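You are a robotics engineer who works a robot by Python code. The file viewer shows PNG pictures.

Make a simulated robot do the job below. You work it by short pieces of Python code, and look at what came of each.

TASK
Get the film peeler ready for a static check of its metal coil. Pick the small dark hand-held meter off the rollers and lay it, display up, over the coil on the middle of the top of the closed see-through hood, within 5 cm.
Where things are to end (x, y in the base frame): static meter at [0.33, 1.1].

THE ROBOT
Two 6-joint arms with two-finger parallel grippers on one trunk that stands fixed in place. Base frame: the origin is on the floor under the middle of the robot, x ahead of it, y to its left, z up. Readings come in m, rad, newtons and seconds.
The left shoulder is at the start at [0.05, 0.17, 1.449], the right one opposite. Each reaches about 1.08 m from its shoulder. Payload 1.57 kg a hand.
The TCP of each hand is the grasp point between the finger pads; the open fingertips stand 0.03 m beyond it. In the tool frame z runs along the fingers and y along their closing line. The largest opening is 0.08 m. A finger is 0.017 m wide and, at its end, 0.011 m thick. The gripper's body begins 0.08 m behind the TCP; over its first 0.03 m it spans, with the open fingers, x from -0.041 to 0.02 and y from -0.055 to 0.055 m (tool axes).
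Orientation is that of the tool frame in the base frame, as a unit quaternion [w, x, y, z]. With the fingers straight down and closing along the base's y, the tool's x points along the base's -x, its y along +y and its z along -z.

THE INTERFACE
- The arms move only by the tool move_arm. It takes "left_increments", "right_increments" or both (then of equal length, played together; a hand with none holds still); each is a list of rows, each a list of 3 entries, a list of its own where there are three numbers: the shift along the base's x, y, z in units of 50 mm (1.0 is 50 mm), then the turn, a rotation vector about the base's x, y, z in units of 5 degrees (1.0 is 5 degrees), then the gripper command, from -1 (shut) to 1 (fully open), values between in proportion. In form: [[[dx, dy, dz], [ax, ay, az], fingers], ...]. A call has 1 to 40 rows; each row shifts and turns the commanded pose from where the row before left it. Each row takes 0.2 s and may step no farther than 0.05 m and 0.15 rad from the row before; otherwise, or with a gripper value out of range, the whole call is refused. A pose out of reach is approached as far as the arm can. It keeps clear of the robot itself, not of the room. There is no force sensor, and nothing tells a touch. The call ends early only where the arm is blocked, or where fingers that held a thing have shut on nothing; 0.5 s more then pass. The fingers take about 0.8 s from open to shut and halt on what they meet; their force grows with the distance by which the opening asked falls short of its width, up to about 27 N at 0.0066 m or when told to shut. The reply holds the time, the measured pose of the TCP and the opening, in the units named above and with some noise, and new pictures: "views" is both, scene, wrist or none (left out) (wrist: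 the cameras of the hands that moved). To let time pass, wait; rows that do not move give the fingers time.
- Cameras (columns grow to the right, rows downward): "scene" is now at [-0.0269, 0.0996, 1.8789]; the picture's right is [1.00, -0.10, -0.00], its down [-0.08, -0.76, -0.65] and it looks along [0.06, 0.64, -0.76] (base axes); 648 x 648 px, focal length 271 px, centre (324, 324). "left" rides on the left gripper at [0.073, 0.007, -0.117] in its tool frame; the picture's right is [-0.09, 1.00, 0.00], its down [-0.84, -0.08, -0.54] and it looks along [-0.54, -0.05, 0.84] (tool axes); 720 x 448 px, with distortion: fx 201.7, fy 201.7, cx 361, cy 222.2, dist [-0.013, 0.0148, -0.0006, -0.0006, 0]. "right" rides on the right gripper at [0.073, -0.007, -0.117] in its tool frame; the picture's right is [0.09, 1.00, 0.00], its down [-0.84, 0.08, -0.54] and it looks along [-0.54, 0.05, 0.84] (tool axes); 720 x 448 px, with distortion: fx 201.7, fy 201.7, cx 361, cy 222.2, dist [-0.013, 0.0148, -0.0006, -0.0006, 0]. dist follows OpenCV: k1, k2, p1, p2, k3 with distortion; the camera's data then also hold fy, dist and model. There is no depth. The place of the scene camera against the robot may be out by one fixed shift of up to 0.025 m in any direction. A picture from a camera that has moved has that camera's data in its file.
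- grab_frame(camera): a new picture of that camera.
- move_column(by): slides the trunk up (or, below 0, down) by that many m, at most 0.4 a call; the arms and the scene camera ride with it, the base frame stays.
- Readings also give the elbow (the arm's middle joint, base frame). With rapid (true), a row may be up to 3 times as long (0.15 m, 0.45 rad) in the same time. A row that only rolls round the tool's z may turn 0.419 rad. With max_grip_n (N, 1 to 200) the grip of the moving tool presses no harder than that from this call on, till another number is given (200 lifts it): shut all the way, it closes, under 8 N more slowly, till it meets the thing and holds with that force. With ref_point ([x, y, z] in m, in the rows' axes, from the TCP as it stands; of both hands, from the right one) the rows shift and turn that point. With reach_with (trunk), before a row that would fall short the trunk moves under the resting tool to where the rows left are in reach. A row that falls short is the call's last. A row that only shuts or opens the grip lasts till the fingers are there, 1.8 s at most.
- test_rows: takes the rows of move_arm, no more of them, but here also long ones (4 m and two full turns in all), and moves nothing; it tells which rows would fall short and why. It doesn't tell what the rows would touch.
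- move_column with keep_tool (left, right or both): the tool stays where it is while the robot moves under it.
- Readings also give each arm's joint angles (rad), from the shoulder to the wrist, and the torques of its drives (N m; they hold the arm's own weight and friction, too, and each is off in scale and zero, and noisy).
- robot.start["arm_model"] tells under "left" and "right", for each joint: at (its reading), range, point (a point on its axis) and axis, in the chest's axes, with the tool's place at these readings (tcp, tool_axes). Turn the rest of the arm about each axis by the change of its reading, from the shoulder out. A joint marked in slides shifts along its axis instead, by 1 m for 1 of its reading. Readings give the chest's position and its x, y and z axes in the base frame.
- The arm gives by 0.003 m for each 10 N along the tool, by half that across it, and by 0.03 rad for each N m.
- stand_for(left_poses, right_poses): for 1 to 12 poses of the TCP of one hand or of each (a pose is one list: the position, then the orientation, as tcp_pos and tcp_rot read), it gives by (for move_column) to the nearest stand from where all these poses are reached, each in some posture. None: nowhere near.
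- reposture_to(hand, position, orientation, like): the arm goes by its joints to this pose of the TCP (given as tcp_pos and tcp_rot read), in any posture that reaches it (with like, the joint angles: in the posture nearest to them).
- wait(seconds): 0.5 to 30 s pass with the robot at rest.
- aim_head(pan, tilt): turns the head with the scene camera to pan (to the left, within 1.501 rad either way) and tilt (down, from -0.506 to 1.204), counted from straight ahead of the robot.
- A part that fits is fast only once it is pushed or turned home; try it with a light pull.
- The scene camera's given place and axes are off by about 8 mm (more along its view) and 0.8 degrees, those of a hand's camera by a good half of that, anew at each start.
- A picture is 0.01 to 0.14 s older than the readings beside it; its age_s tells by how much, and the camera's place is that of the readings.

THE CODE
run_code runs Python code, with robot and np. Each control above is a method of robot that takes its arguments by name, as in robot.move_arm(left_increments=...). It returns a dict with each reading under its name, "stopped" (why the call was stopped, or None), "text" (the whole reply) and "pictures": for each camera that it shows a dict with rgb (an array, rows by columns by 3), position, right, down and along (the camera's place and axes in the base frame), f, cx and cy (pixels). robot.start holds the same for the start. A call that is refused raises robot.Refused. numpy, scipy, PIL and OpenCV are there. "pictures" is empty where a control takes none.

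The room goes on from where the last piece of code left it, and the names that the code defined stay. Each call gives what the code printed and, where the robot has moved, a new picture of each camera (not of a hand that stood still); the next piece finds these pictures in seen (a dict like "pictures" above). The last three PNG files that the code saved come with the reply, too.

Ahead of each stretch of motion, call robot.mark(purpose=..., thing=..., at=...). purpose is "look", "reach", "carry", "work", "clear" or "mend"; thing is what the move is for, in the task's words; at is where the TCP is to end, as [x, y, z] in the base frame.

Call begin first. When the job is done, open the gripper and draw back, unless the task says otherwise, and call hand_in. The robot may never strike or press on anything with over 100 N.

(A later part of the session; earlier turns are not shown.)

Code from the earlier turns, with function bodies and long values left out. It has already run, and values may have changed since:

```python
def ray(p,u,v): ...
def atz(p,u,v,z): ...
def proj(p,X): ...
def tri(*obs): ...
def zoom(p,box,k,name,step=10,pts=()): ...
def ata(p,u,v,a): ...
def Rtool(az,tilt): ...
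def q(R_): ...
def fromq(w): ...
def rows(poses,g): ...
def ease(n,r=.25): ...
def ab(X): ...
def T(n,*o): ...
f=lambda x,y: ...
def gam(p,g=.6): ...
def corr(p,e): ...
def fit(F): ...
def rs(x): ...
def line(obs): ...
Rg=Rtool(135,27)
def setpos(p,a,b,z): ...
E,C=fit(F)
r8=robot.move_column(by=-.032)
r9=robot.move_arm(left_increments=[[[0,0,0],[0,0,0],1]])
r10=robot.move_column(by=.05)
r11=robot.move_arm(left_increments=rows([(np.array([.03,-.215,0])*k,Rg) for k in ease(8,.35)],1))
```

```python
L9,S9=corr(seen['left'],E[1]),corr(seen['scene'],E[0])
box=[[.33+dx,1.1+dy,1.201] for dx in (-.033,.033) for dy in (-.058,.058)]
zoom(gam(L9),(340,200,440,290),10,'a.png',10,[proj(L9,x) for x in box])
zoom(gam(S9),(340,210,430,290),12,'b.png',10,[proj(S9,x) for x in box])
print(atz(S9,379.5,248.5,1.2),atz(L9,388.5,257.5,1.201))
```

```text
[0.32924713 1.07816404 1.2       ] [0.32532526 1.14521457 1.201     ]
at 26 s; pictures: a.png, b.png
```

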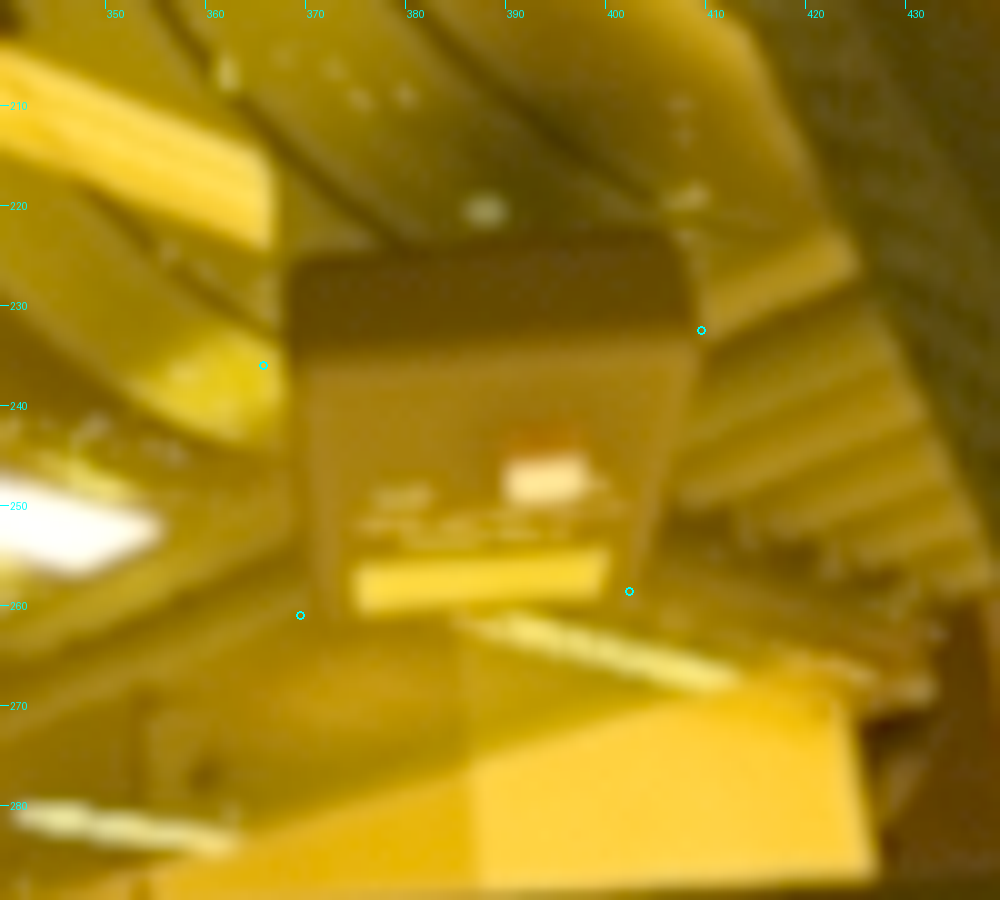

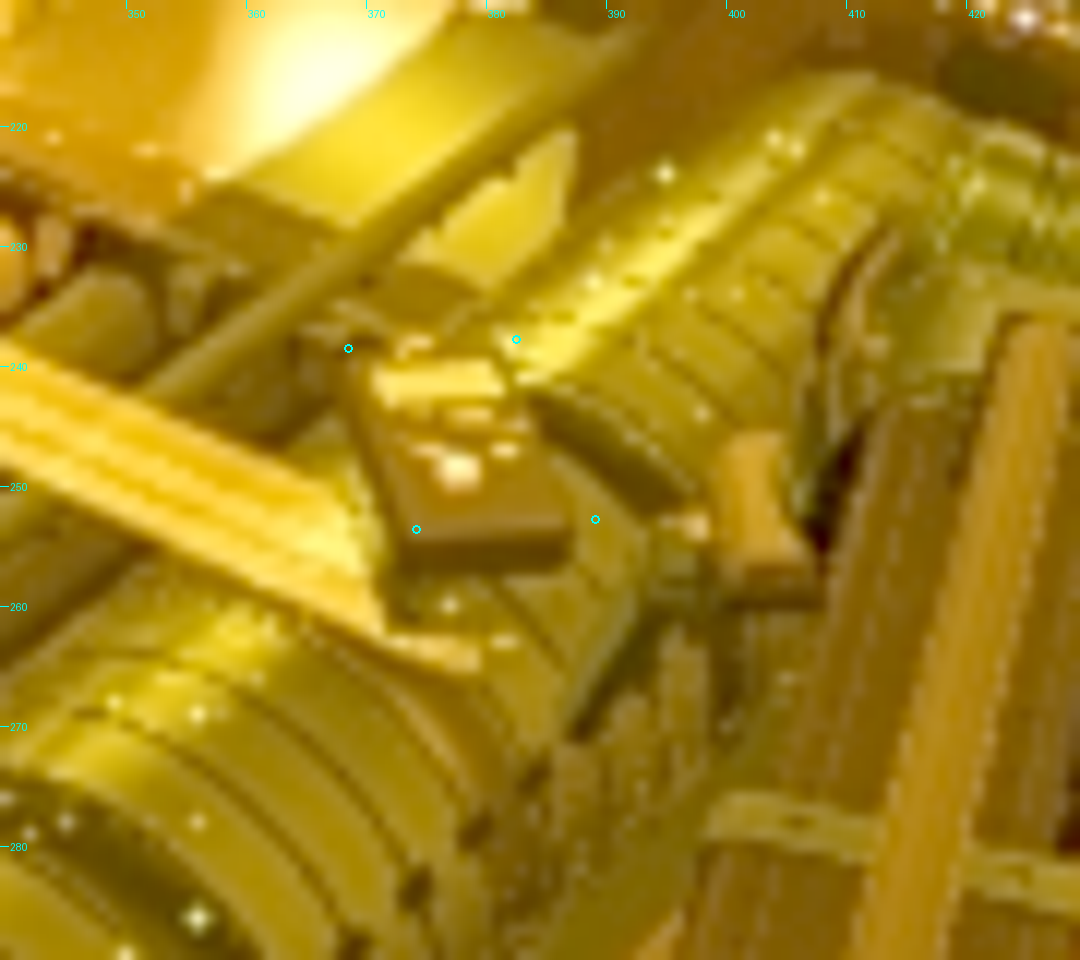

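Request:
hand_in()

```text
Handed in.
```

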